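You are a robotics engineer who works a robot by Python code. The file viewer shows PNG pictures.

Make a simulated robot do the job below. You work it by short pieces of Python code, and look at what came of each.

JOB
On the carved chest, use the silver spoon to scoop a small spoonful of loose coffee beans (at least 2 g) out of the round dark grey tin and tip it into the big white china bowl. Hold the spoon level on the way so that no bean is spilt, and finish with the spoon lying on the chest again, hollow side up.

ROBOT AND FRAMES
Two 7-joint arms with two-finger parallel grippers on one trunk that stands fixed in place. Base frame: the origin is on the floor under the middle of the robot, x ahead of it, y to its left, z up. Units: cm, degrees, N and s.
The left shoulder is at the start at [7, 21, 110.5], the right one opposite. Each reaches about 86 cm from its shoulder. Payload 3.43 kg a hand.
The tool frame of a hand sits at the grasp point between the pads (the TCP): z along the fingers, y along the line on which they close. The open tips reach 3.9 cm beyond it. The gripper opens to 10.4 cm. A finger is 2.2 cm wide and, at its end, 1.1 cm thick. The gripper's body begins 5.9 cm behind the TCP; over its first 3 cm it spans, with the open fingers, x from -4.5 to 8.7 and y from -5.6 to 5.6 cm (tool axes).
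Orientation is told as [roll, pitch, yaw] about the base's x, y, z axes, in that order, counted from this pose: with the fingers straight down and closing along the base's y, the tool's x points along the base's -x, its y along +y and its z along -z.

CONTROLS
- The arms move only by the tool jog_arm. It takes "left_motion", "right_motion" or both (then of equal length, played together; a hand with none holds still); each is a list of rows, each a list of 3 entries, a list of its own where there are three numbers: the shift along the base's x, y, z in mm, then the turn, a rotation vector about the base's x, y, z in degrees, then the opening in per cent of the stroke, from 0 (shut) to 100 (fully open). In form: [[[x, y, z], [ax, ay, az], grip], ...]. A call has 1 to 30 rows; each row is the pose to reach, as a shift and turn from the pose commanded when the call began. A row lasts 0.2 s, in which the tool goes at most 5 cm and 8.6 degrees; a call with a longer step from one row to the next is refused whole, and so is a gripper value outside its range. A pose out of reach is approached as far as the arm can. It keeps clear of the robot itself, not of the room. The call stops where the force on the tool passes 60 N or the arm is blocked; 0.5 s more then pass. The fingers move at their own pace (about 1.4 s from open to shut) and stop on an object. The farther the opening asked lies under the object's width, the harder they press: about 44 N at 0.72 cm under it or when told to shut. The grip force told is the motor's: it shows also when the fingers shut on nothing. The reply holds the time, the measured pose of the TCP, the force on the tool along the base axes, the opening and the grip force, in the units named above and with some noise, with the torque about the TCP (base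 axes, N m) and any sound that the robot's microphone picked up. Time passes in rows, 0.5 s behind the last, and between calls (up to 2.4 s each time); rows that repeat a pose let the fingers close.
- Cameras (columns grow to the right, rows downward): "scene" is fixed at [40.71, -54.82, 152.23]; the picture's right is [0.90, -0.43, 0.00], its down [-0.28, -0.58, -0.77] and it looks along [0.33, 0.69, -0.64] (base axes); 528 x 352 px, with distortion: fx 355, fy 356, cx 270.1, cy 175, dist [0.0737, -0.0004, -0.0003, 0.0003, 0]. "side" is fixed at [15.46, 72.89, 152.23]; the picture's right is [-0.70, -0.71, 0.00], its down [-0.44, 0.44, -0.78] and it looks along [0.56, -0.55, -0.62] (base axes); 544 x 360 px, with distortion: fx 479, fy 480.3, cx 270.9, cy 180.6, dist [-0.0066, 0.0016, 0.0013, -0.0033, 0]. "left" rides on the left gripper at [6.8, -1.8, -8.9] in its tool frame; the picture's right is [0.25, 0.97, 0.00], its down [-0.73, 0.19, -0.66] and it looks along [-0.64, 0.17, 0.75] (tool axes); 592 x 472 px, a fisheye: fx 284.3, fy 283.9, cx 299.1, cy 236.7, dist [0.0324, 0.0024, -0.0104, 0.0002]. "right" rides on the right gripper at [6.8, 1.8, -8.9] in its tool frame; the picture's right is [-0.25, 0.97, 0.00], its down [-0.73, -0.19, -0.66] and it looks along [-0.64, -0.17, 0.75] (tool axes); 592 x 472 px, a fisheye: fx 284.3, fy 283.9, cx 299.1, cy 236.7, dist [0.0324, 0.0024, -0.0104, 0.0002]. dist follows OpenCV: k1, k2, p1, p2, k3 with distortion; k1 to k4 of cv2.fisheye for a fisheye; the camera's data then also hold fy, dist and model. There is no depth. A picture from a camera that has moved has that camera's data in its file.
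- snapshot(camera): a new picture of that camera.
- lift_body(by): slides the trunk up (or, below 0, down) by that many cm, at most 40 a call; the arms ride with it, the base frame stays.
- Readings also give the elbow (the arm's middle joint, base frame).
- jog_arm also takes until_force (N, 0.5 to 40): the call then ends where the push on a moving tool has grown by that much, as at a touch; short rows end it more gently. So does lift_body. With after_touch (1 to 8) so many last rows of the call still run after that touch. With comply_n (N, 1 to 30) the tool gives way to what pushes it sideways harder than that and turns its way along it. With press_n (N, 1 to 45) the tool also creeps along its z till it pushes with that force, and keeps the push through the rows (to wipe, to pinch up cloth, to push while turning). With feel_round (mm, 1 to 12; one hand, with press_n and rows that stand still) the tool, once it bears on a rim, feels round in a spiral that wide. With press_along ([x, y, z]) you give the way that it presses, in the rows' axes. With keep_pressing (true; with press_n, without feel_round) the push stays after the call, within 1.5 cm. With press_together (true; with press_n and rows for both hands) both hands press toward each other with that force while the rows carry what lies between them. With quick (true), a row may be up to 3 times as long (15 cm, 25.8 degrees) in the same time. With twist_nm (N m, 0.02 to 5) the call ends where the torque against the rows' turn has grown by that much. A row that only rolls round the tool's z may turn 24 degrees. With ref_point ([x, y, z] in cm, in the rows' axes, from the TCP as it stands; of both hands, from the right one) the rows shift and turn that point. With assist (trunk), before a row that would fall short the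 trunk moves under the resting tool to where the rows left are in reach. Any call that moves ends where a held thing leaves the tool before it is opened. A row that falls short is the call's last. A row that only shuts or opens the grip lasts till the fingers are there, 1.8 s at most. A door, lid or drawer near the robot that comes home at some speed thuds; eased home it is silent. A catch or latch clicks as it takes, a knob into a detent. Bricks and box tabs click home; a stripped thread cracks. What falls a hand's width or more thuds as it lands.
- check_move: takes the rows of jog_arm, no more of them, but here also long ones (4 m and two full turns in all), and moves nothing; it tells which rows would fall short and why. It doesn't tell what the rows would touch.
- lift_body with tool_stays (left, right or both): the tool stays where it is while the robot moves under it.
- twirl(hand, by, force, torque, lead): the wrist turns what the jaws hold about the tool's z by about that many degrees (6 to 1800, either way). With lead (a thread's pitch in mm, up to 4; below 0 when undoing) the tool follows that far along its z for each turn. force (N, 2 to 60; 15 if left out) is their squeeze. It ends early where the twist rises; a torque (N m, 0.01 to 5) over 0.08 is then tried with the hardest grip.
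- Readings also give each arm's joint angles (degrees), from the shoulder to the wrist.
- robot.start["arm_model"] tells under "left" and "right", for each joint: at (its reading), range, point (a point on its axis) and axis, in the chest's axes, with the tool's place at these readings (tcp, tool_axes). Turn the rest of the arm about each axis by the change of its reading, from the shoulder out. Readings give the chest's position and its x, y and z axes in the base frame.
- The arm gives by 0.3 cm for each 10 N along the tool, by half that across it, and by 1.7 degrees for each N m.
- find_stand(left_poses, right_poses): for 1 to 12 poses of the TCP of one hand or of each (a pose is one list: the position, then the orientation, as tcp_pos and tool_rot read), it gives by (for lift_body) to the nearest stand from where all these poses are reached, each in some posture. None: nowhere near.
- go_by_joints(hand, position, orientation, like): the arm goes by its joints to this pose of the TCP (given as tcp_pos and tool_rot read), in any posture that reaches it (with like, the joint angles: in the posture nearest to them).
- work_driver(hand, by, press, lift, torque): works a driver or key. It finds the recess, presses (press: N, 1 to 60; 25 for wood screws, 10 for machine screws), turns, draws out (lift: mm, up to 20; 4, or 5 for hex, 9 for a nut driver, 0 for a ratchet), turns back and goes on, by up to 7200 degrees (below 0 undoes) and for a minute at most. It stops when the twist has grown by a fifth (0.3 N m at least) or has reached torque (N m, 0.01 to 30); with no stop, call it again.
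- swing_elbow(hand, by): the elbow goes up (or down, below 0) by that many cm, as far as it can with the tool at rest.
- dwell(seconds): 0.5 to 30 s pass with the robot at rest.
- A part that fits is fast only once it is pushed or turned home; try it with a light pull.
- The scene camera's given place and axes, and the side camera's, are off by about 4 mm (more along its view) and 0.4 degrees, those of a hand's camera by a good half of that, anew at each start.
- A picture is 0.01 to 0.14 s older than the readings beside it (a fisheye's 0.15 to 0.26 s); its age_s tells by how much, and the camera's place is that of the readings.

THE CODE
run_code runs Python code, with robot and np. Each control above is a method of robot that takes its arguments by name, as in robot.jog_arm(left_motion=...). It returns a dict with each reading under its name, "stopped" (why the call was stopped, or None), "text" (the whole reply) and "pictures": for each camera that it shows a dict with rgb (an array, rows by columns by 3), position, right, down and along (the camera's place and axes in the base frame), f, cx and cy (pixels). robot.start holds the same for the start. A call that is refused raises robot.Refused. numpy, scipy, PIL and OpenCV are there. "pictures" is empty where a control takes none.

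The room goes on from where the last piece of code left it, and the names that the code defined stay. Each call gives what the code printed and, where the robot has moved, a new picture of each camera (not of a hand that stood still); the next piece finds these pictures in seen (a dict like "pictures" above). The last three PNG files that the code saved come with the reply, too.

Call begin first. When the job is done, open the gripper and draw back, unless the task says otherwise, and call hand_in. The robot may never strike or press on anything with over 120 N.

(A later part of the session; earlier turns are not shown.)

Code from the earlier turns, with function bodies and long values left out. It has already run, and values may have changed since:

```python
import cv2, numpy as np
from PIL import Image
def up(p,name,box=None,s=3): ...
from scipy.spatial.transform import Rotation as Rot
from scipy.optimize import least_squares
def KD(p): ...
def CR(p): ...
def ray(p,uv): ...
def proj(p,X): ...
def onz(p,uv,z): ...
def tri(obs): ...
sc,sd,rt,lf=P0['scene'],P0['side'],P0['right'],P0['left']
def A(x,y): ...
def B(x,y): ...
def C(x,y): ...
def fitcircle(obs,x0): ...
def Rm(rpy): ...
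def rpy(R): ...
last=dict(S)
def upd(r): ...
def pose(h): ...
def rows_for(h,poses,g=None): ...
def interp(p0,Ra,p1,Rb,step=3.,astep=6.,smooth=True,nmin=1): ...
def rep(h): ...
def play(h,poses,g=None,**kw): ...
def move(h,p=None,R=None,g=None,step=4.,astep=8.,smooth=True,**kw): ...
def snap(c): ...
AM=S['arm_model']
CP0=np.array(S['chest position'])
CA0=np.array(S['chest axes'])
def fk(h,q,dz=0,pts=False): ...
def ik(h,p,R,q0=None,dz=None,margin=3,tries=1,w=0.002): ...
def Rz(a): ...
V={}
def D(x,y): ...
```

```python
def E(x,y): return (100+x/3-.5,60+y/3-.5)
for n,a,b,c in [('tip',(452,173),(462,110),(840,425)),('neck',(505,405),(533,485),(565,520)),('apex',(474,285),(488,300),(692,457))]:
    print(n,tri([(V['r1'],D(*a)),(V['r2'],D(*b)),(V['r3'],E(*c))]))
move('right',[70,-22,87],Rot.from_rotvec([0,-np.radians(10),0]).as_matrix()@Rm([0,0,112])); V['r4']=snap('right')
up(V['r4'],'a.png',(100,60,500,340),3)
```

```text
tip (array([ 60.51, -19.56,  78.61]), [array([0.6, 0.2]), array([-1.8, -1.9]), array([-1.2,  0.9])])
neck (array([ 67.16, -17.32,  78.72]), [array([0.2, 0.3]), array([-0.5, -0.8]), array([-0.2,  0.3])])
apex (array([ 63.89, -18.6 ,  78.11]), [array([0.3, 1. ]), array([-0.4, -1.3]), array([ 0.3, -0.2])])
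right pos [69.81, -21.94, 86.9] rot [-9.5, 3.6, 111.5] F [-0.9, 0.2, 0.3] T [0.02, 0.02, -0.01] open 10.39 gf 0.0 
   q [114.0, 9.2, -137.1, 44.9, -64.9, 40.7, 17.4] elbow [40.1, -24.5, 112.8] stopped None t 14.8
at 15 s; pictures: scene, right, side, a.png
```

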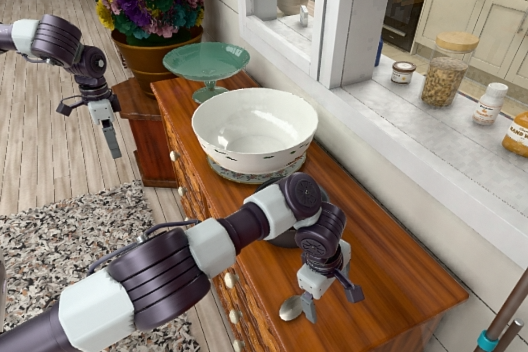

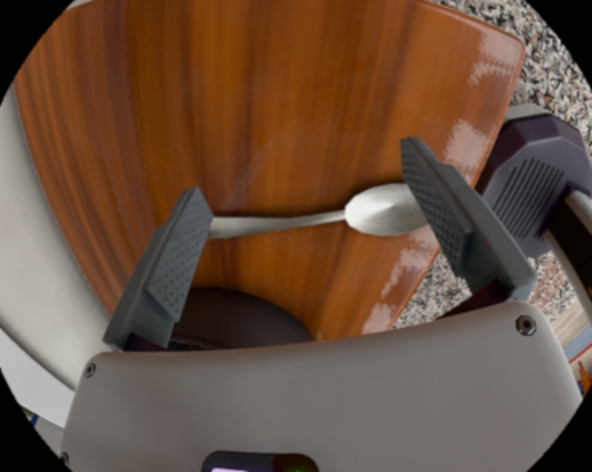

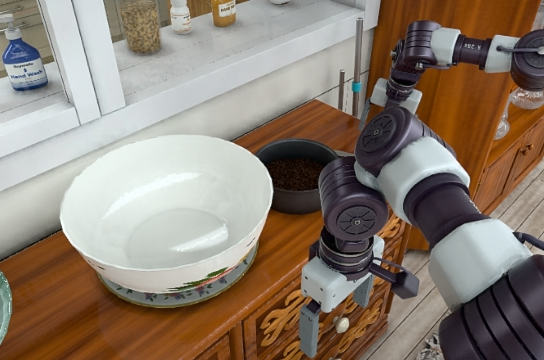

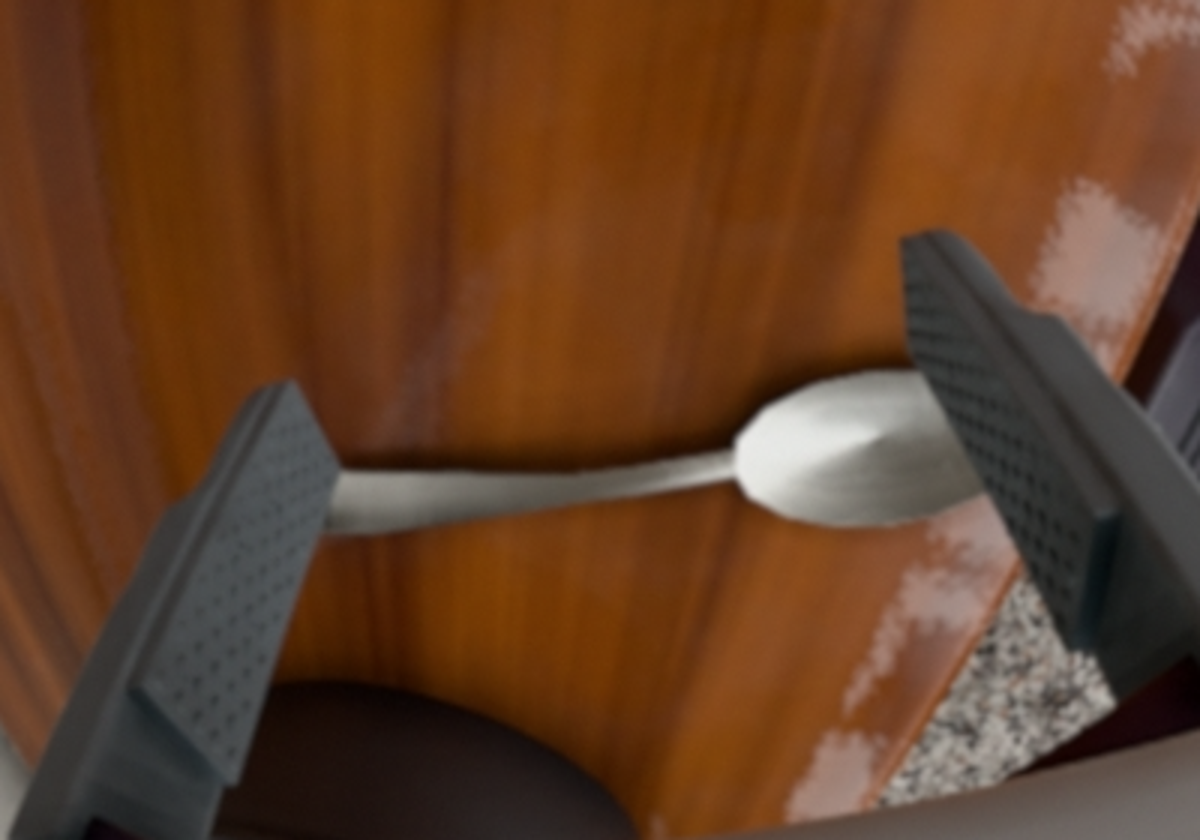

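```python
for n,obs in [('neck',[(V['r1'],D(505,405)),(V['r2'],D(533,485)),(V['r3'],E(565,520)),(V['r4'],E(736,463))]),('apex',[(V['r2'],D(488,300)),(V['r3'],E(692,457)),(V['r4'],E(880,438))])]:
    print(n,tri(obs))
T=np.array([60.5,-19.7,0]);En=np.array([80.6,-12.15,0]);u=(En-T)/np.linalg.norm(En-T);nn=np.array([-u[1],u[0],0]);print('az',np.degrees(np.arctan2(u[1],u[0])),np.linalg.norm(En-T))
def onplane(p,uv,o,n):
    d=ray(p,uv);return p['position']+d*((o-p['position'])@n/(d@n))
prof=[]
for uv in [(736,463),(690,471),(640,479),(580,488),(520,494),(460,499),(400,502),(340,502)]:
    X=onplane(V['r4'],E(*uv),T,nn);prof.append(((X-T)@u,X[2]));print('r4',np.round(prof[-1],2))
for uv in [(565,522),(500,552),(440,578),(380,599),(300,627)]:
    X=onplane(V['r3'],E(*uv),T,nn);print('r3',np.round([(X-T)@u,X[2]],2))
for a,b,z in [((512,495),(552,487),78.7),((533,590),(573,585),79.1),((550,680),(596,670),79.4),((561,770),(633,760),79.4),((573,858),(664,843),79.2),((617,957),(663,948),78.6),((344,275),(619,297),78.65)]:
    Xa=onz(V['r2'],D(*a),z)-T;Xb=onz(V['r2'],D(*b),z)-T
    print('s',round((Xa+Xb)@u/2,2),'lat',round(Xa@nn,2),round(Xb@nn,2),'w',round((Xb-Xa)@nn,2))
```

```text
neck (array([ 67.24, -17.27,  78.64]), [array([0.5, 0.6]), array([-0. , -0.3]), array([-1.1,  0.2]), array([ 1.9, -0.6])])
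apex (array([ 63.99, -18.52,  78.09]), [array([0.5, 0. ]), array([-1. ,  0.5]), array([ 1.2, -0.6])])
az 20.587277584717338 21.471201643131195
r4 [ 7.32 78.57]
r4 [ 8.45 78.74]
r4 [ 9.69 78.91]
r4 [11.21 79.07]
r4 [12.81 79.11]
r4 [14.52 79.09]
r4 [16.38 78.98]
r4 [18.49 78.69]
r3 [ 7.12 78.63]
r3 [ 8.97 78.87]
r3 [10.78 79.04]
r3 [12.74 79.01]
r3 [15.66 78.96]
s 7.28 lat -0.51 0.24 w 0.75
s 9.22 lat -0.51 0.26 w 0.77
s 11.2 lat -0.57 0.37 w 0.95
s 13.78 lat -0.8 0.77 w 1.56
s 16.86 lat -1.05 1.13 w 2.17
s 21.8 lat -0.62 0.65 w 1.27
s 3.16 lat -2.34 2.05 w 4.4
at 15 s; pictures: none, as the robot has not moved
```

```python
G1=T+8.8*u-0.12*nn
print(G1)
move('right',[66,-19,90],[0,0,150])
print(robot.check_move(right_motion=rows_for('right',[(G1+[0,0,87],Rm([0,0,200.6])),(G1+[0,0,81.8],Rm([0,0,200.6])),(np.array([68,-18.5,85]),Rm([0,0,120])),(np.array([68,-18.5,81.8]),Rm([0,0,45]))]))['text'])
move('right',G1+[0,0,85.5],[0,0,200.6],g=30)
V['r5']=snap('right')
def mark(p,Xs,name,box=None,s=3,col=(0,255,0)):
    x0,y0,x1,y1=box or (0,0,p['rgb'].shape[1],p['rgb'].shape[0])
    im=np.array(Image.fromarray(p['rgb'][y0:y1,x0:x1]).resize(((x1-x0)*s,(y1-y0)*s),Image.BICUBIC))
    for uv in proj(p,np.array(Xs).reshape(-1,3)):
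        if np.all(np.abs(uv)<3000): cv2.circle(im,(int((uv[0]+.5-x0)*s),int((uv[1]+.5-y0)*s)),3,col,-1)
    Image.fromarray(im).save(name)
mark(V['r5'],[T+s*u+[0,0,z] for s,z in [(0,78.6),(3.6,78.1),(7.2,78.63),(8.8,78.8),(11,79.05),(14,79.1),(17,78.9),(21.5,78.4)]],'a.png',(150,0,450,360),3)
```

```text
[ 68.78 -16.72   0.  ]
right pos [66.94, -19.52, 89.43] rot [-2.0, 1.6, 141.1] F [-0.1, -0.2, -0.8] T [0.0, 0.01, 0.05] open 10.39 gf 0.0 
   q [113.3, 0.8, -144.3, 33.0, -77.5, 56.3, -22.8] elbow [40.42, -19.71, 112.2] stopped None t 16.9
right hand would fall short: row 1, 2, 3, 4 (row 1: joint 3 at its end (1 is at the shoulder); short by 3.5 cm and 52.0 degrees; another posture of the arm reaches the last pose; with assist the robot looks for a place from which the rows are in reach)
right pos [67.07, -19.19, 88.52] rot [-1.7, 1.3, 151.1] F [-0.8, 0.1, 0.5] T [-0.02, -0.01, 0.0] open 3.1 gf 0.1 
   q [114.2, 1.6, -145.4, 37.5, -71.8, 56.6, -26.7] elbow [40.7, -20.45, 112.48] stopped None t 18.2
at 18 s; pictures: scene, right, side, a.png
```

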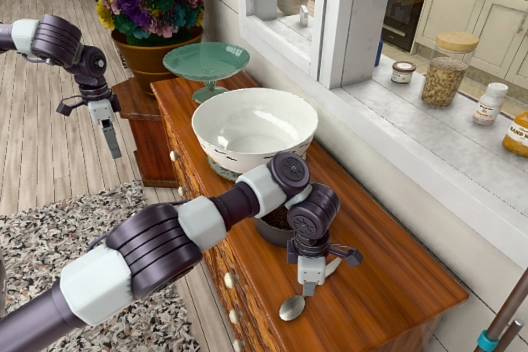

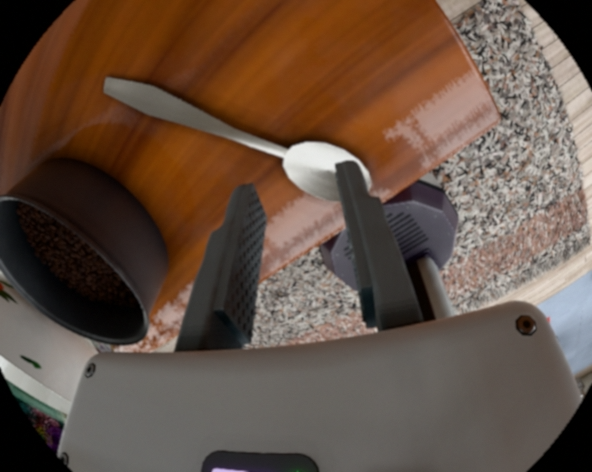

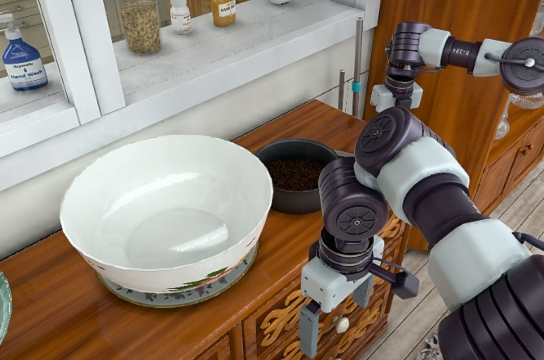

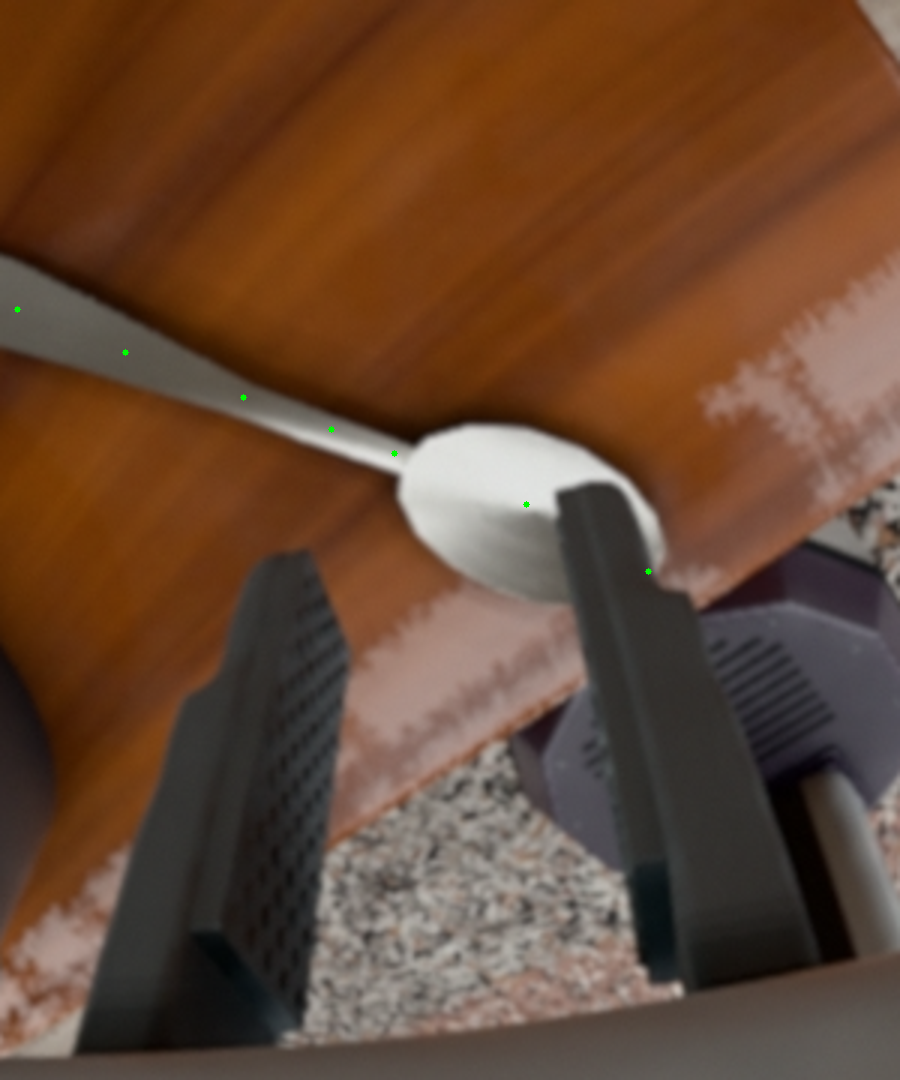

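```python
def fkq(h,q,dz):
    return fk(h,q,dz)
def family(h,p,R,dz,n=40):
    out=[];rg=np.array(AM[h]['range'])
    for k in range(n):
        q0=rg[:,0]+(rg[:,1]-rg[:,0])*np.random.rand(7)
        e,v=ik(h,p,R,q0=q0,dz=dz,margin=1,w=0.0005)
        if e<0.1:
            q=v[:7];out.append((np.min(np.minimum(q-rg[:,0],rg[:,1]-q)),q,fk(h,q,dz,True)[2][3]))
    out.sort(key=lambda a:a[1][2]);return out
import time;t0=time.time()
for dz in (-10,0):
  print('dz',dz)
  for m,q,el in family('right',G1+[0,0,81.8],Rm([0,0,200.6]),dz,25): print(round(m),q.round(0),el.round(0))
print(time.time()-t0)
```

```text
dz -10
1 [  79.   -6.  -22.   24.   60. -114.  112.] [ 42. -16.  97.]
2 [  80.   -6.  -21.   21.   62. -113.  110.] [ 42. -16.  97.]
9 [  84.   -9.  -15.   13.   63. -106.  107.] [ 42. -15. 100.]
1 [ 89. -10.  -4.   3.  61. -95. 108.] [ 42. -15. 103.]
1 [ 89. -10.  -4.   3.  61. -95. 108.] [ 42. -15. 103.]
dz 0
10 [  65.   -5.  -12.   38.   38. -105.  132.] [ 40. -17.  98.]
8 [  61.   -3.   -7.   45.   15. -107.  151.] [ 40. -18.  96.]
8 [  61.   -3.   -4.   46.    7. -107.  158.] [ 39. -19.  96.]
5 [ 79. -10.   3.   7.  57. -84. 112.] [ 42. -15. 107.]
4 [ 80. -10.   5.   6.  57. -83. 112.] [ 42. -15. 107.]
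16 [  70.    0.    7.   25.  -52.  -99. -152.] [ 41. -21. 101.]
16.18794822692871
at 18 s; pictures: none, as the robot has not moved
```

```python
def fkf(h,q,dz):
    m=AM[h];R=np.eye(3);t=np.zeros(3)
    for i in range(7):
        a=AX[h][i];p=PT[h][i];th=np.radians(q[i]-m['at'][i]);K=KK[h][i]
        Ri=np.eye(3)+np.sin(th)*K+(1-np.cos(th))*(K@K)
        t=R@(p-Ri@p)+t;R=R@Ri
    return CA0.T@(R@np.array(m['tcp'])+t)+CP0+[0,0,dz],CA0.T@R@np.array(m['tool_axes']).T
AX={h:[np.array(a)/np.linalg.norm(a) for a in AM[h]['axis']] for h in AM}
PT={h:[np.array(a) for a in AM[h]['point']] for h in AM}
KK={h:[np.array([[0,-a[2],a[1]],[a[2],0,-a[0]],[-a[1],a[0],0]]) for a in AX[h]] for h in AM}
def ikm(h,p,R,q0,dz,wm=0.3):
    rg=np.array(AM[h]['range']);q0=np.array(q0,float)
    def res(q):
        pp,RR=fkf(h,q,dz);mg=np.minimum(q-rg[:,0],rg[:,1]-q)
        return np.r_[pp-p,Rot.from_matrix(RR@R.T).as_rotvec()*30,wm*np.exp(-mg/10),0.0005*(q-q0)]
    r=least_squares(res,q0,max_nfev=80);q=r.x
    return round(float(np.linalg.norm(r.fun[:6])),2),round(float(np.min(np.minimum(q-rg[:,0],rg[:,1]-q)))),q
for dz in (-25,-20,-15,-10,-5,0,5,10):
    a=ikm('right',G1+[0,0,81.8],Rm([0,0,200.6]),[119,7,-139,55,-69,48,-68],dz)
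    b=ikm('right',G1+[0,0,81.8],Rm([0,0,20.6]),[65,-3,-4,40,7,-100,-20],dz)
    print(dz,a[0],a[1],a[2].round(0),'|',b[0],b[1],b[2].round(0))
```

```text
-25 2.08 -18 [ 122.   -4. -165.   39.  -47.   77.  -56.] | 0.02 3 [ 101.   -0.   14.    6.  -40. -112.   20.]
-20 1.29 -15 [ 117.   -4. -162.   37.  -52.   72.  -60.] | 0.18 -9 [  81.   -4.   -1.   43.    0. -124.  -17.]
-15 0.74 -11 [ 112.   -4. -158.   35.  -56.   68.  -63.] | 0.11 -7 [  74.   -4.   -1.   47.    0. -122.  -17.]
-10 0.42 -8 [ 106.   -4. -155.   32.  -58.   62.  -65.] | 0.05 -3 [  69.   -4.   -2.   49.    1. -118.  -17.]
-5 0.28 -5 [ 100.   -3. -152.   29.  -58.   58.  -66.] | 0.02 2 [  64.   -3.   -4.   49.    6. -113.  -22.]
0 0.27 -5 [  95.   -4. -152.   26.  -55.   55.  -65.] | 0.0 15 [ 71.  -8. -10.  24.  53. -98. -63.]
5 0.4 -7 [  89.   -4. -154.   23.  -49.   54.  -61.] | 0.0 17 [ 62.  -6.  -7.  33.  32. -97. -44.]
10 0.81 -10 [  83.   -4. -157.   20.  -42.   53.  -55.] | 0.0 21 [ 60.  -2.  -1.  29. -13. -89.  -5.]
at 18 s; pictures: none, as the robot has not moved
```

```python
def check(h,poses):
    t=robot.check_move(**{h+'_motion':rows_for(h,poses)})['text']; return t
def smove(h,p=None,R=None,**kw):
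    p0,Ra=pose(h); p=p0 if p is None else np.array(p,float); R=Ra if R is None else (Rm(R) if np.ndim(R)==1 else R)
    t=check(h,[(p,R)])
    if 'every row is in reach' not in t: raise RuntimeError(t)
    return move(h,p,R,**kw)
move('right',[60,-21,97],[0,-10,110])
smove('right',[57,-20,100],[0,-25,20])
upd(robot.lift_body(by=17)); rep('right'); print(last['chest position'])
DZ=last['chest position'][2]-CP0[2]
print(ikm('right',np.array([64,-19,103.]),Rm([0,-35,20]),[60,-3,-4,40,7,-100,-20],DZ))
```

```text
right pos [59.79, -20.76, 97.05] rot [-0.2, -9.7, 110.0] F [0.1, 0.2, -0.2] T [-0.05, -0.05, 0.0] open 3.1 gf 0.1 
   q [129.5, 12.8, -140.8, 58.3, -74.6, 62.0, 16.7] elbow [35.48, -26.85, 121.12] stopped None t 20.2
right pos [57.11, -20.18, 99.89] rot [-0.1, -24.8, 19.9] F [-0.3, -0.7, 0.2] T [0.04, 0.04, 0.0] open 3.1 gf 0.1 
   q [135.3, 36.3, -113.0, 98.2, -70.3, 19.6, 134.2] elbow [29.08, -39.49, 121.08] stopped None t 25.0
right pos [57.14, -20.14, 116.9] rot [0.0, -24.7, 20.0] F [0.1, -0.4, -0.4] T [-0.01, 0.03, 0.01] open 3.1 gf 0.0 
   q [135.9, 36.2, -113.8, 98.4, -69.7, 19.9, 134.5] elbow [29.1, -39.82, 138.47] stopped None t 27.6
[0.44, 0.09, 117.73]
(0.03, -1, array([  48.17,   -7.34,   10.08,  101.31,    3.66, -116.39,  -27.77]))
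at 28 s; pictures: scene, right, left, side
```

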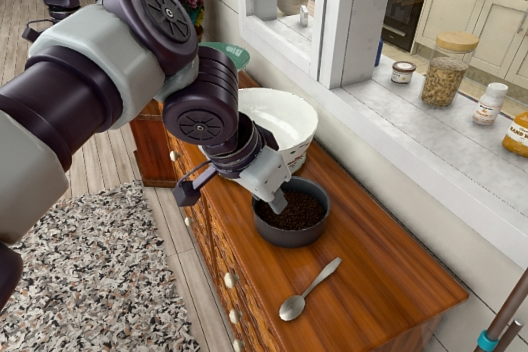

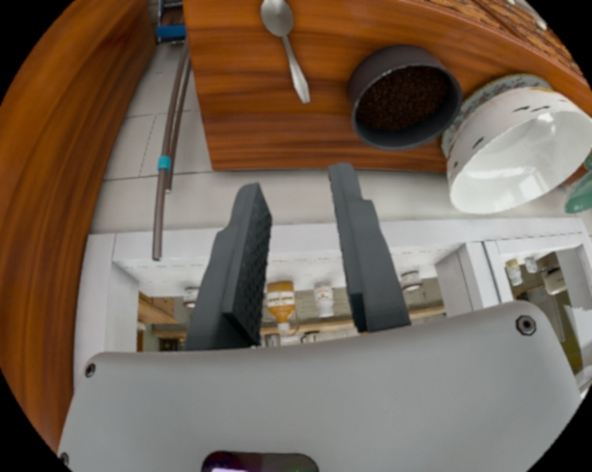

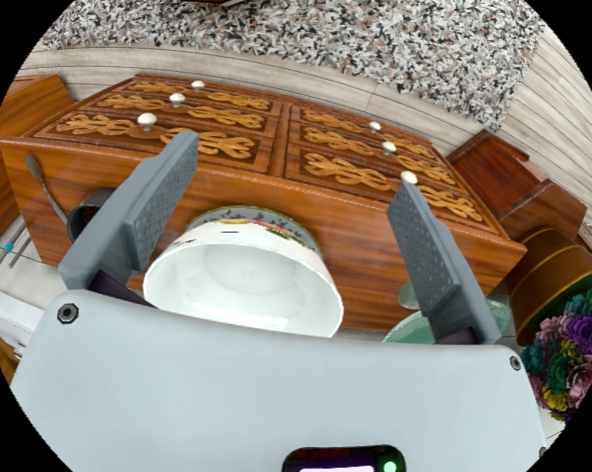

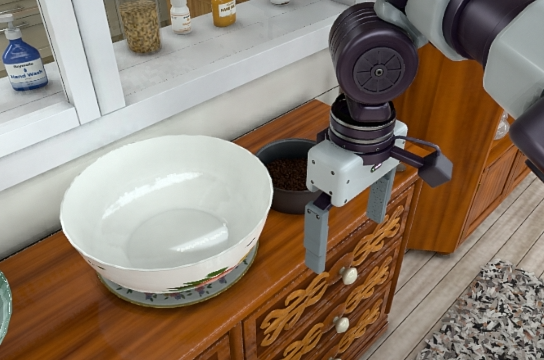

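```python
for p,o in [([70,-19,103],[0,-45,20]),([72,-19,103],[0,-45,0]),([70,-19,100],[0,-50,0])]:
    print(ikm('right',np.array(p,float),Rm(o),[60,-3,-4,40,7,-100,-20],DZ))
e,m,q=ikm('right',np.array([70,-19,102.]),Rm([0,-50,10]),[60,-3,-4,40,7,-100,-20],DZ);print(e,m,q)
r=upd(robot.go_by_joints(hand='right',position=[70,-19,102],orientation=[0,-50,10],like=[float(a) for a in q]));print(r['text'])
```

```text
(0.0, 14, array([  51.54,   -6.4 ,    4.66,   90.01,   38.85, -101.17,  -56.48]))
(0.0, 21, array([ 50.3 ,   0.63,  -9.08,  88.53,  21.76, -93.94, -12.74]))
(0.0, 24, array([ 41.54,   0.66,  -7.96,  96.83,  17.36, -88.28,  -9.39]))
0.0 17 [ 46.54  -6.09  -0.89  94.68  42.55 -92.24 -48.44]
clock: 30.3
left_tcp_pos: [37.9, 38.14, 114.74]
left_tool_rot: [-0.3, 0.0, -0.1]
left_force: [0.0, 0.0, 0.1]
left_wrist_torque: [0.0, 0.0, 0.0]
left_opening: 10.42
left_grip_force: 0.0
left_joint angles: [165.7, 49.9, -146.7, 114.6, -83.8, 40.6, 133.8]
left_elbow: [15.32, 47.2, 140.05]
right_tcp_pos: [70.05, -19.13, 102.0]
right_tool_rot: [0.0, -50.0, 9.9]
right_force: [-0.1, -0.1, 0.1]
right_wrist_torque: [0.01, 0.03, 0.0]
right_opening: 3.1
right_grip_force: 0.1
right_joint angles: [72.8, 35.9, -52.3, 91.5, -70.1, -42.0, 110.5]
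right_elbow: [36.31, -39.93, 109.84]
trunk travel left (down, up): [-67.0, 27.0]
chest position: [0.42, -0.04, 117.74]
chest axes: [[1.0, 0.0, -0.0036], [0.0, 1.0, -0.0005], [0.0036, 0.0005, 1.0]]
at 30 s; pictures: scene, right, side
```

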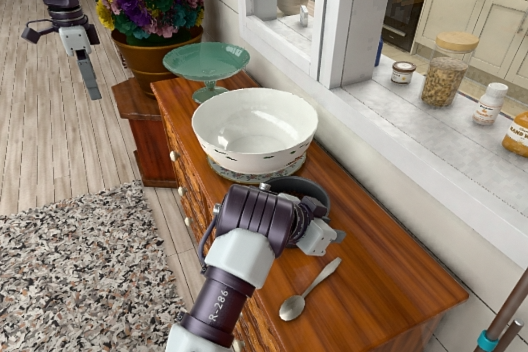

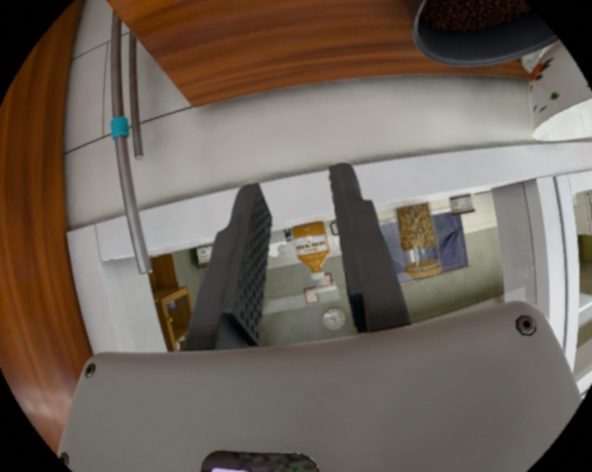

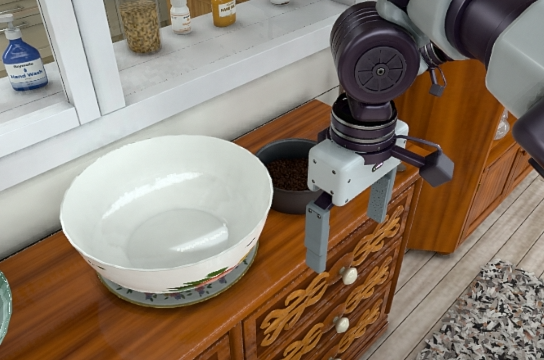

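```python
P1=np.array([68.,-19.5,0])
seq=[(G1+[0,0,87],Rm([0,0,20.6])),(G1+[0,0,81.8],Rm([0,0,20.6])),(G1+[0,0,84.5],Rm([0,0,20.6])),(P1+[0,0,84.5],Rm([0,0,20.6])),(P1+[0,0,84.5],Rm([0,0,75])),(P1+[0,0,84.5],Rm([0,0,130])),(P1+[0,0,81.8],Rm([0,0,130]))]
print(check('right',seq))
```

```text
right hand would fall short: row 1, 2, 3, 7 (row 1: joint 3 at its end (1 is at the shoulder); short by 0.4 cm and 2.0 degrees; another posture of the arm reaches the last pose; with assist the robot looks for a place from which the rows are in reach)
at 30 s; pictures: scene, side
```

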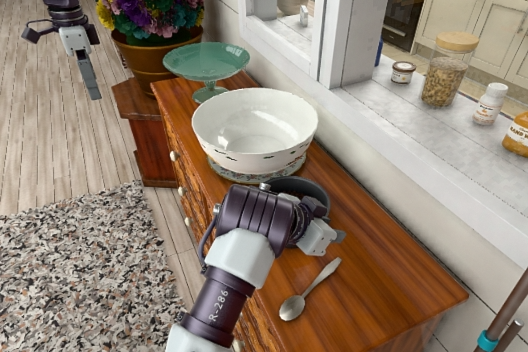

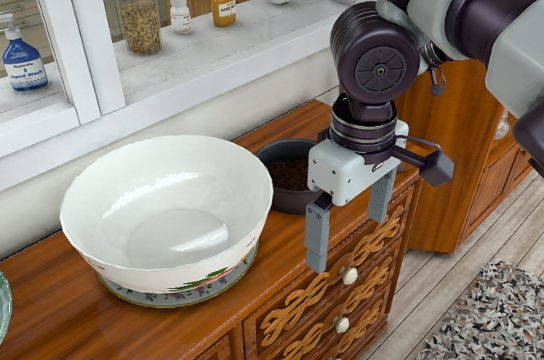

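```python
r=upd(robot.swing_elbow(hand='right',by=-20));rep('right')
print(check('right',seq))
```

```text
right pos [70.05, -18.98, 101.92] rot [0.1, -50.0, 9.9] F [-0.2, 0.0, 0.3] T [-0.01, 0.02, -0.01] open 3.1 gf 0.1 
   q [60.9, 25.9, -25.7, 88.8, -82.2, -54.5, 99.2] elbow [36.85, -35.34, 104.22] stopped None t 31.5
right hand would fall short: row 1, 2, 3, 7 (row 1: joint 3 at its end (1 is at the shoulder); short by 0.4 cm and 2.0 degrees; another posture of the arm reaches the last pose; with assist the robot looks for a place from which the rows are in reach)
at 31 s; pictures: scene, side
```

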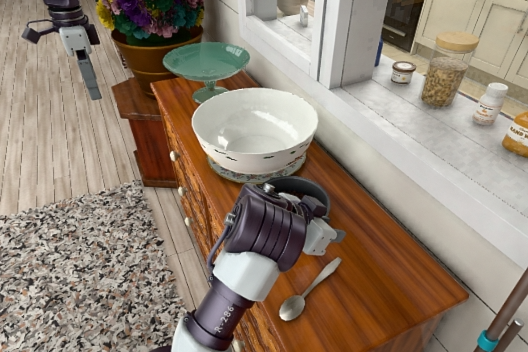

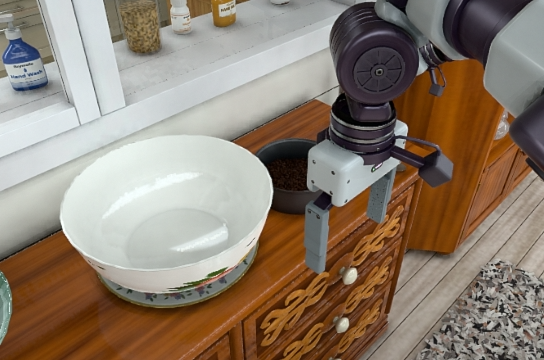

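```python
upd(robot.lift_body(by=12)); DZ=last['chest position'][2]-CP0[2]
tp=G1+[0,0,99]
e,m,q=ikm('right',tp,Rm([0,0,20.6]),[60,-2,-1,29,-13,-89,-5],DZ);print(e,m,q)
r=upd(robot.go_by_joints(hand='right',position=[float(a) for a in tp],orientation=[0,0,20.6],like=[float(a) for a in q]));rep('right')
print(check('right',[(p+[0,0,12],R) for p,R in seq]))
```

```text
0.0 20 [ 69.82   0.73   4.65  23.58 -51.   -95.3   27.97]
right pos [68.74, -16.8, 99.02] rot [0.0, 0.0, 20.5] F [0.1, 0.0, 0.3] T [-0.02, 0.0, 0.01] open 3.1 gf 0.0 
   q [68.1, 0.6, 6.4, 26.3, -53.8, -97.1, 30.1] elbow [41.16, -22.1, 119.24] stopped None t 37.4
every row is in reach
at 37 s; pictures: scene, right, left, side
```

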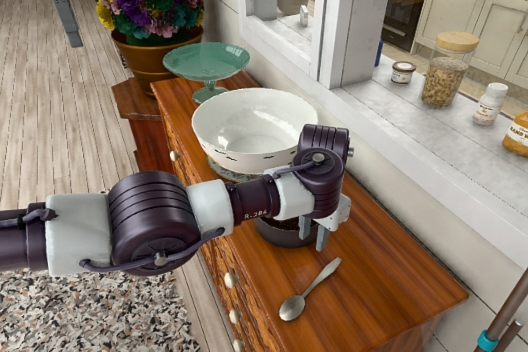

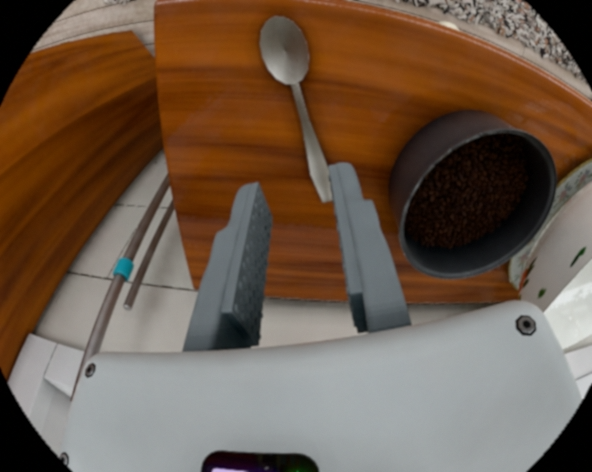

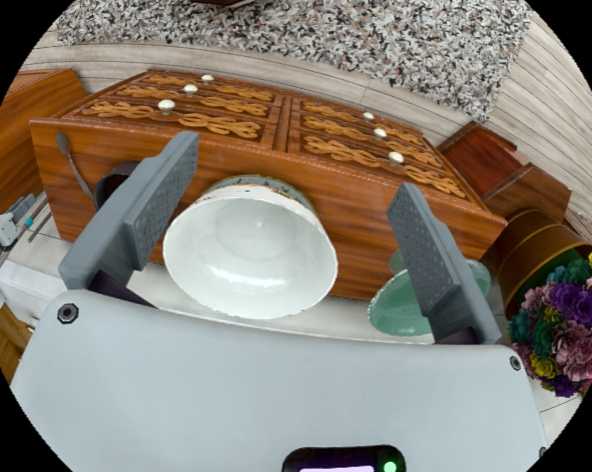

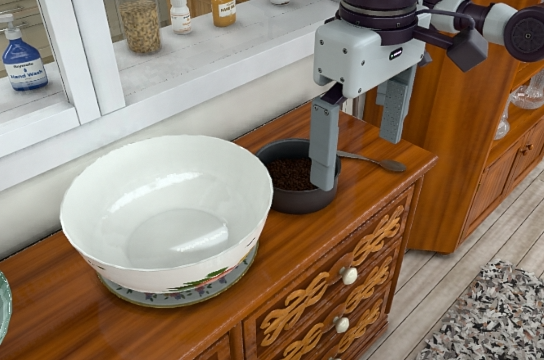

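```python
V['r6']=seen['right']; V['sd1']=seen['side']
upd(robot.lift_body(by=-12)); DZ=last['chest position'][2]-CP0[2]
smove('right',G1+[0,0,83.8],[0,0,20.6]); V['r7']=snap('right')
mark(V['r7'],[T-0.12*nn+s*u+[0,0,z] for s,z in [(0,78.6),(3.6,78.1),(7.2,78.63),(8.8,78.8),(11,79.05),(14,79.1),(17,78.9),(21.5,78.4)]],'a.png',(150,0,450,360),3)
```

```text
right pos [68.86, -16.7, 83.9] rot [0.1, 0.1, 20.5] F [0.7, 0.3, 0.5] T [-0.02, 0.02, 0.0] open 3.1 gf 0.1 
   q [66.9, 1.1, 1.2, 23.7, -47.1, -90.9, 25.2] elbow [40.49, -21.58, 106.55] stopped None t 40.2
at 40 s; pictures: scene, right, left, side, a.png
```

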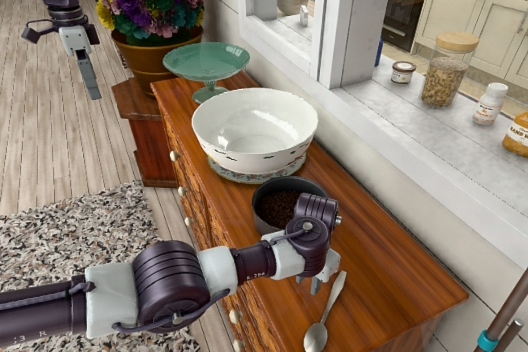

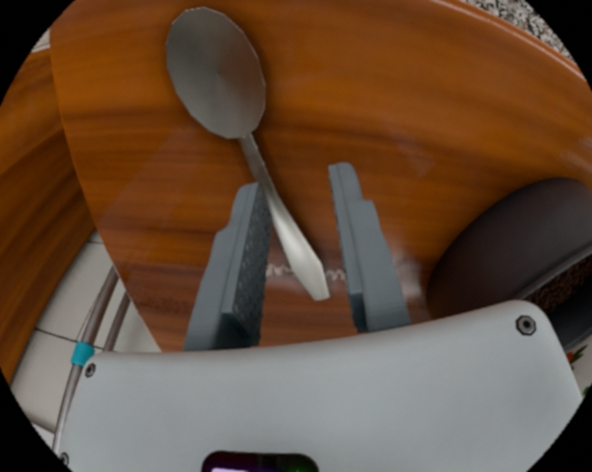

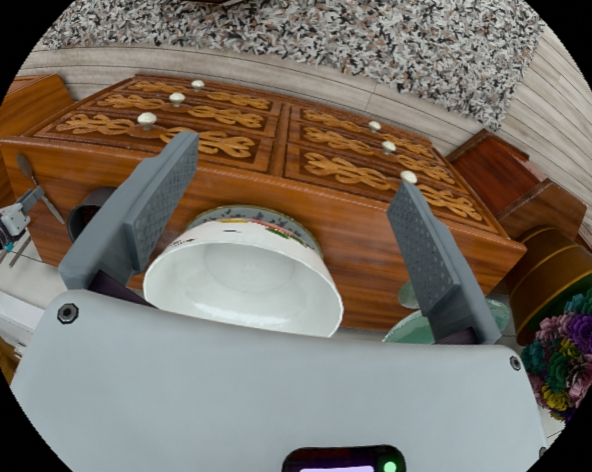

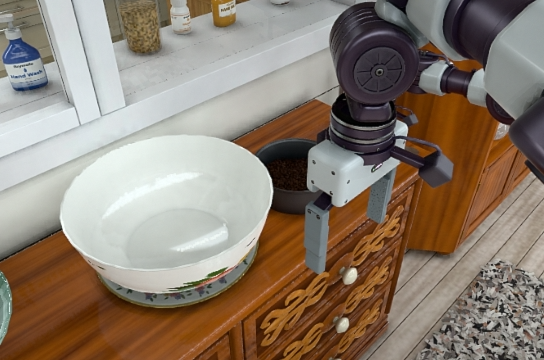

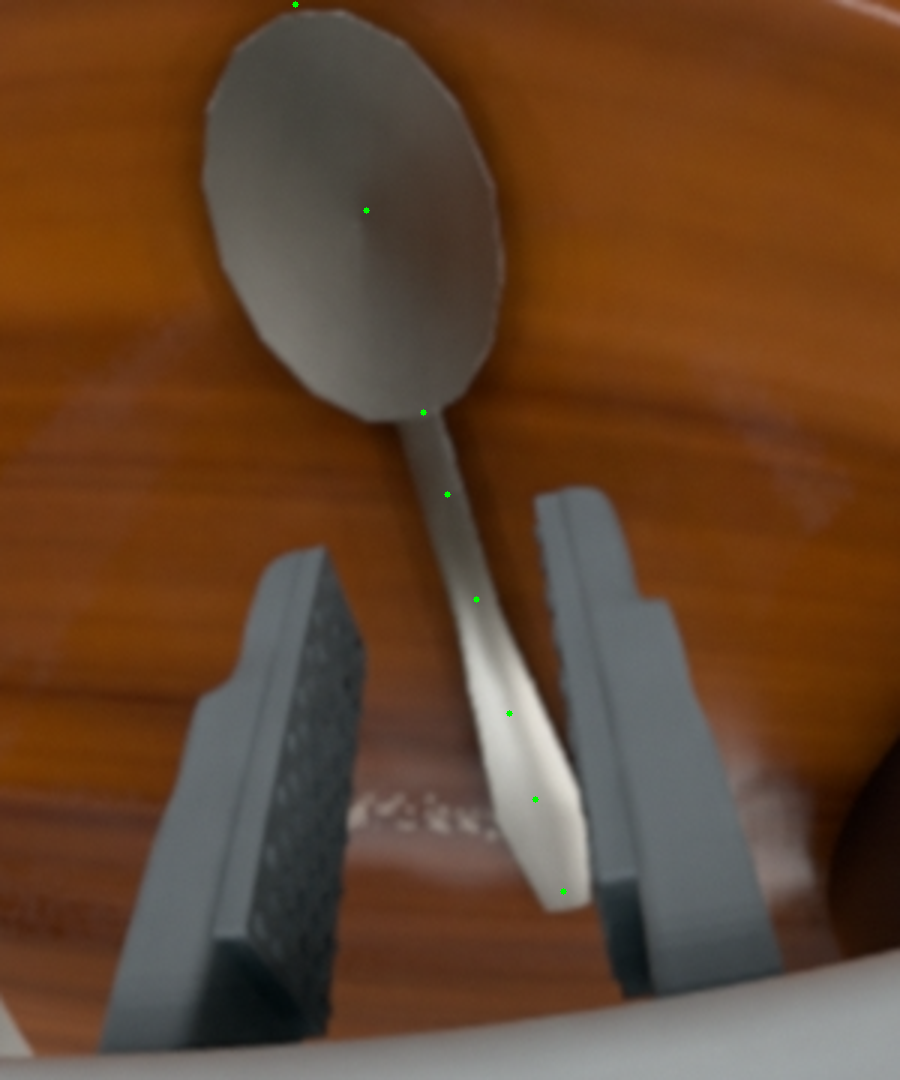

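```python
r=upd(robot.dwell(seconds=1.5));print(r['text'])
V['r8']=snap('right');V['sc2']=snap('scene')
up(V['sc2'],'a.png',(230,170,430,352),5)
up(V['r8'],'b.png',None,2)
```

```text
clock: 42.3
left_tcp_pos: [38.01, 38.02, 114.86]
left_tool_rot: [-0.3, 0.1, -0.1]
left_force: [0.2, -0.7, 0.4]
left_mean force: [-0.11, 0.09, 0.1]
left_wrist_torque: [-0.02, -0.06, -0.04]
left_opening: 10.42
left_grip_force: 0.2
left_joint angles: [165.5, 50.3, -146.5, 114.9, -83.9, 40.3, 134.1]
left_elbow: [15.27, 47.21, 139.96]
right_tcp_pos: [68.82, -16.71, 83.85]
right_tool_rot: [0.0, 0.0, 20.5]
right_force: [0.4, 0.8, 0.4]
right_mean force: [0.01, 0.11, 0.01]
right_wrist_torque: [0.0, -0.02, -0.04]
right_opening: 3.1
right_grip_force: 0.0
right_joint angles: [66.7, 1.1, 1.3, 24.0, -47.5, -90.9, 25.5]
right_elbow: [40.66, -21.67, 106.09]
trunk travel left (down, up): [-67.0, 27.0]
chest position: [0.47, 0.1, 117.83]
chest axes: [[1.0, 0.0, -0.0041], [0.0, 1.0, -0.0012], [0.0041, 0.0012, 1.0]]
at 42 s; pictures: scene, side, a.png, b.png
```

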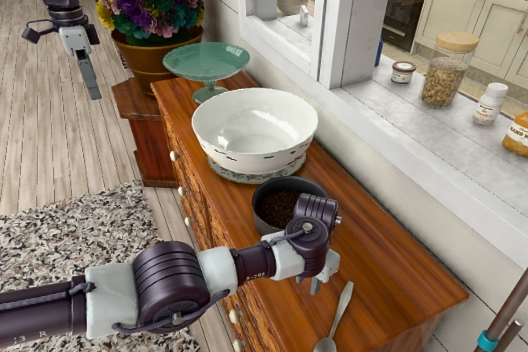

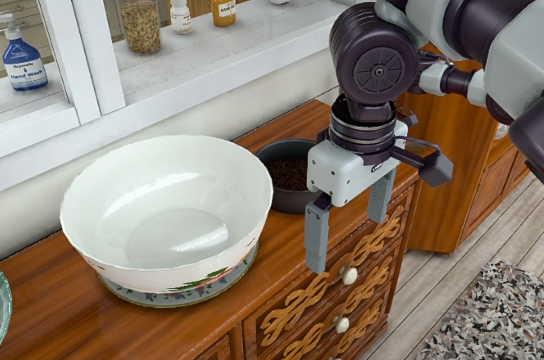

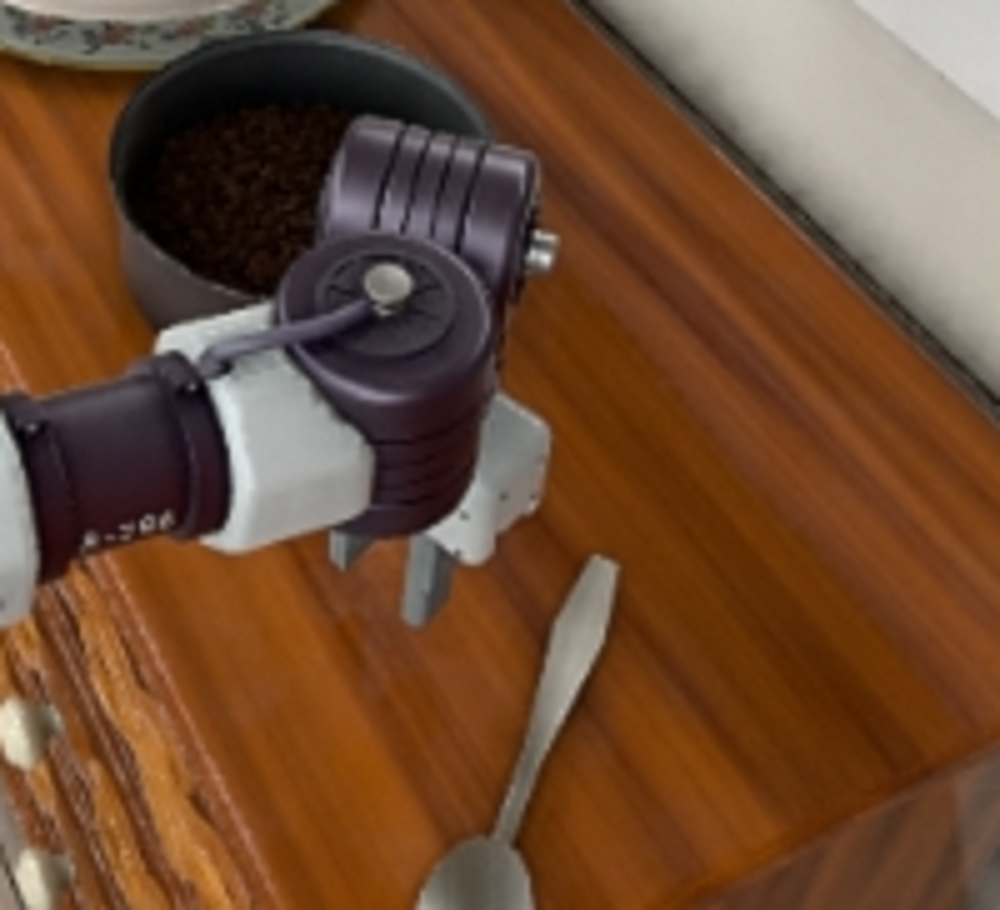

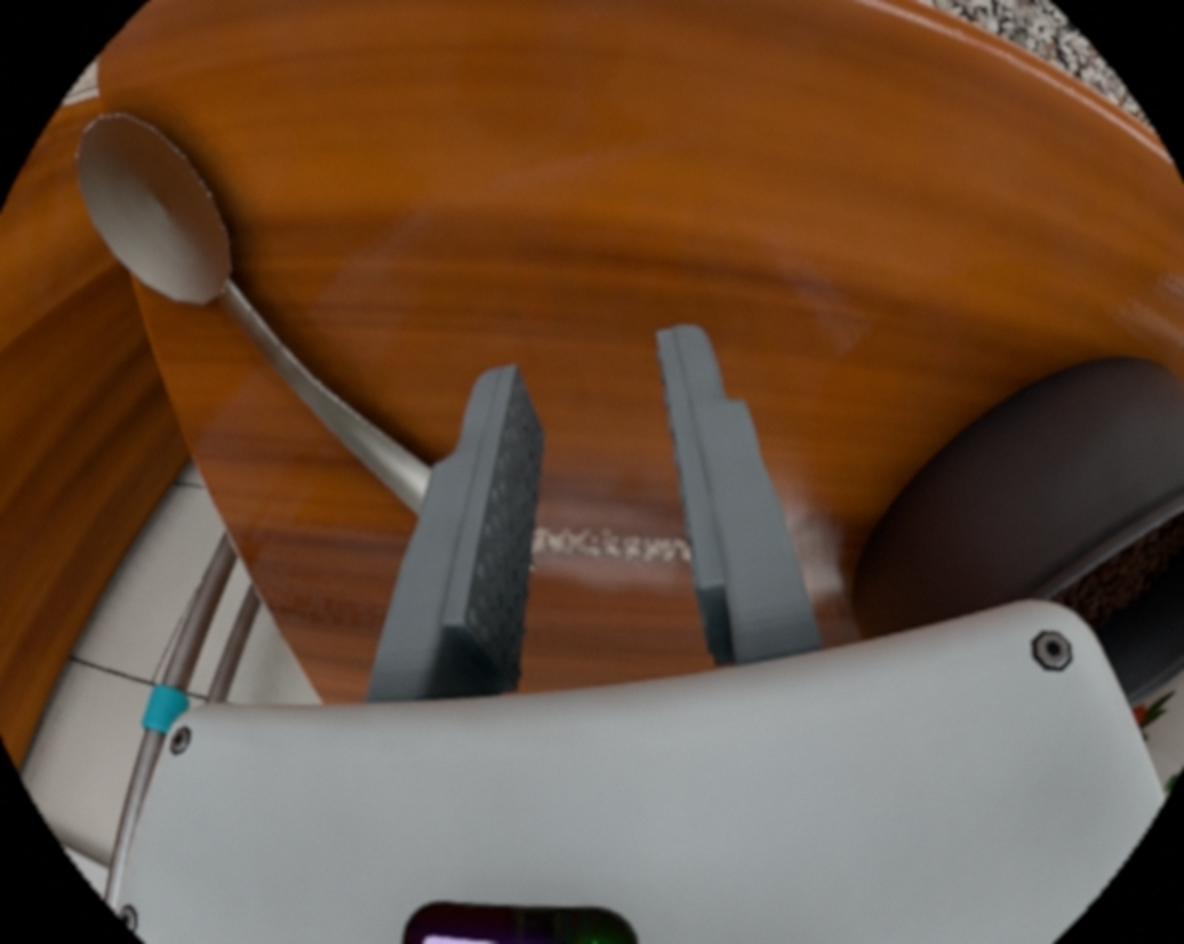

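```python
def F2(x,y): return (x/2-.5,y/2-.5)
def G5(x,y): return (230+x/5-.5,170+y/5-.5)
tip=onz(V['r8'],F2(95,118),78.6);neck=onz(V['r8'],F2(225,288),78.63);apex=onz(V['r8'],F2(160,208),78.1)
print(tip,apex,neck,onz(V['sc2'],G5(502,840),78.63),onz(V['sc2'],G5(606,560),78.4))
smove('right',G1+[0,0,87],[0,0,20.6])
smove('right',[67,-27,87],[0,0,40]);V['r9']=snap('right')
up(V['r9'],'a.png',(150,0,450,360),3)
```

```text
[ 61.94 -31.95  78.6 ] [ 65.23 -30.25  78.1 ] [ 67.78 -27.93  78.63] [ 67.43 -27.65  78.63] [ 79.28 -18.54  78.4 ]
right pos [68.81, -16.74, 87.04] rot [-0.1, 0.1, 20.9] F [-0.2, -0.7, 0.2] T [0.0, 0.01, 0.0] open 3.1 gf 0.1 
   q [68.7, 0.7, 5.8, 25.4, -53.2, -96.4, 29.2] elbow [41.13, -21.74, 107.51] stopped None t 43.2
right pos [66.96, -27.03, 87.19] rot [0.4, -0.1, 39.8] F [0.5, -0.6, 0.6] T [0.03, 0.01, 0.03] open 3.1 gf 0.0 
   q [69.0, 10.6, 12.1, 23.3, -70.3, -97.7, 16.2] elbow [40.34, -27.89, 107.97] stopped None t 44.8
at 45 s; pictures: scene, right, side, a.png
```

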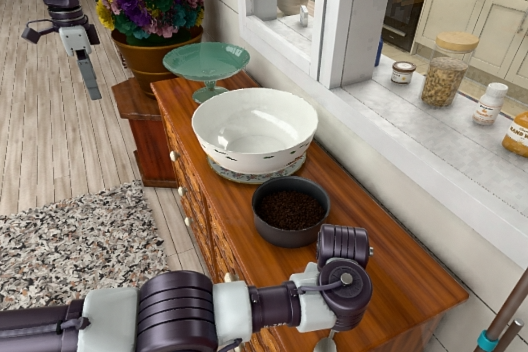

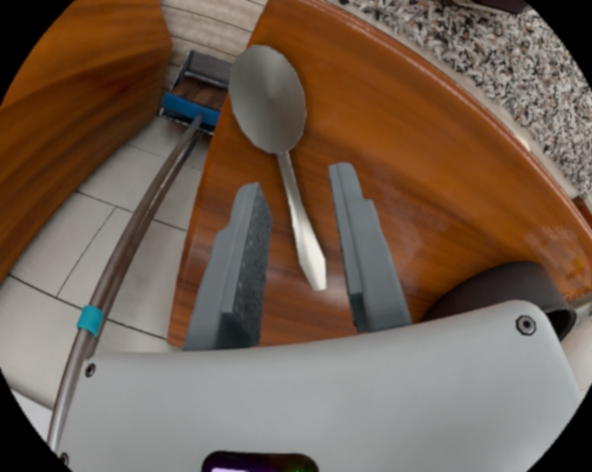

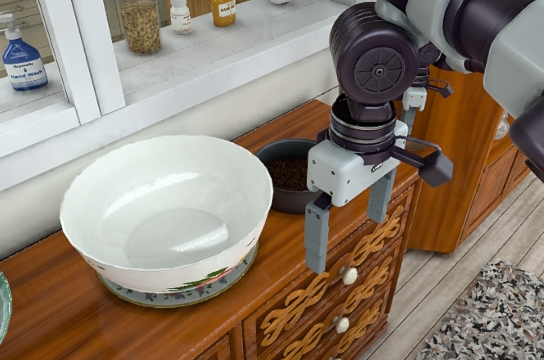

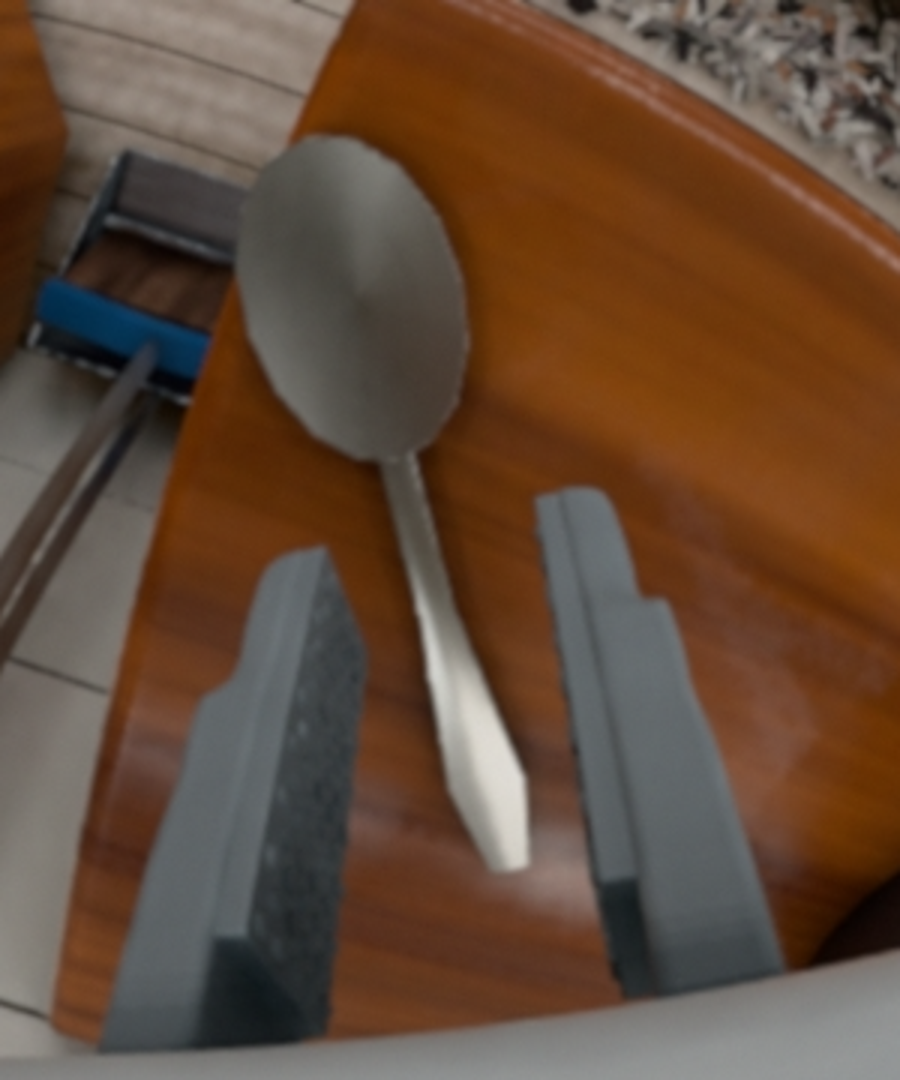

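```python
def H(x,y): return (150+x/3-.5,y/3-.5)
p=V['r9']
neck=onz(p,H(399,460),78.63);end=onz(p,H(510,869),78.3);tip=onz(p,H(310,136),78.6);wide=(onz(p,H(450,795),78.9)+onz(p,H(527,778),78.9))/2
print(tip,neck,wide,end)
u=end-neck;u[2]=0;u/=np.linalg.norm(u);nn=np.array([-u[1],u[0],0]);az=np.degrees(np.arctan2(u[1],u[0]));print(az)
G1=neck+1.7*u;G1[2]=0;print(G1)
P1=np.array([68.,-19.5,0])
seq=[(G1+[0,0,85],Rm([0,0,az])),(G1+[0,0,81.8],Rm([0,0,az])),(G1+[0,0,84.5],Rm([0,0,az])),(P1+[0,-3,84.5],Rm([0,0,75])),(P1+[0,0,84.5],Rm([0,0,130])),(P1+[0,0,81.8],Rm([0,0,130]))]
print(check('right',seq))
smove('right',G1+[0,0,83.8],[0,0,az]); upd(robot.dwell(seconds=1)); V['r10']=snap('right')
mark(V['r10'],[np.r_[(neck+(s-7.2)*u)[:2],z] for s,z in [(0,78.6),(3.6,78.1),(7.2,78.63),(8.9,78.8),(11,79.05),(14,79.1),(17,78.9),(21.5,78.3)]],'a.png',(150,0,450,360),3)
```

```text
[ 62.38 -32.05  78.6 ] [ 68.04 -27.72  78.63] [ 76.08 -21.48  78.9 ] [ 79.83 -18.72  78.3 ]
37.33580564057689
[ 69.39 -26.69   0.  ]
every row is in reach
right pos [69.5, -26.74, 83.57] rot [-0.1, 0.0, 37.6] F [-0.5, 0.6, 1.1] T [-0.02, 0.02, -0.02] open 3.1 gf 0.0 
   q [69.6, 9.7, 0.7, 17.1, -41.2, -85.8, -5.8] elbow [40.79, -26.99, 107.85] stopped None t 45.7
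at 47 s; pictures: scene, right, side, a.png
```

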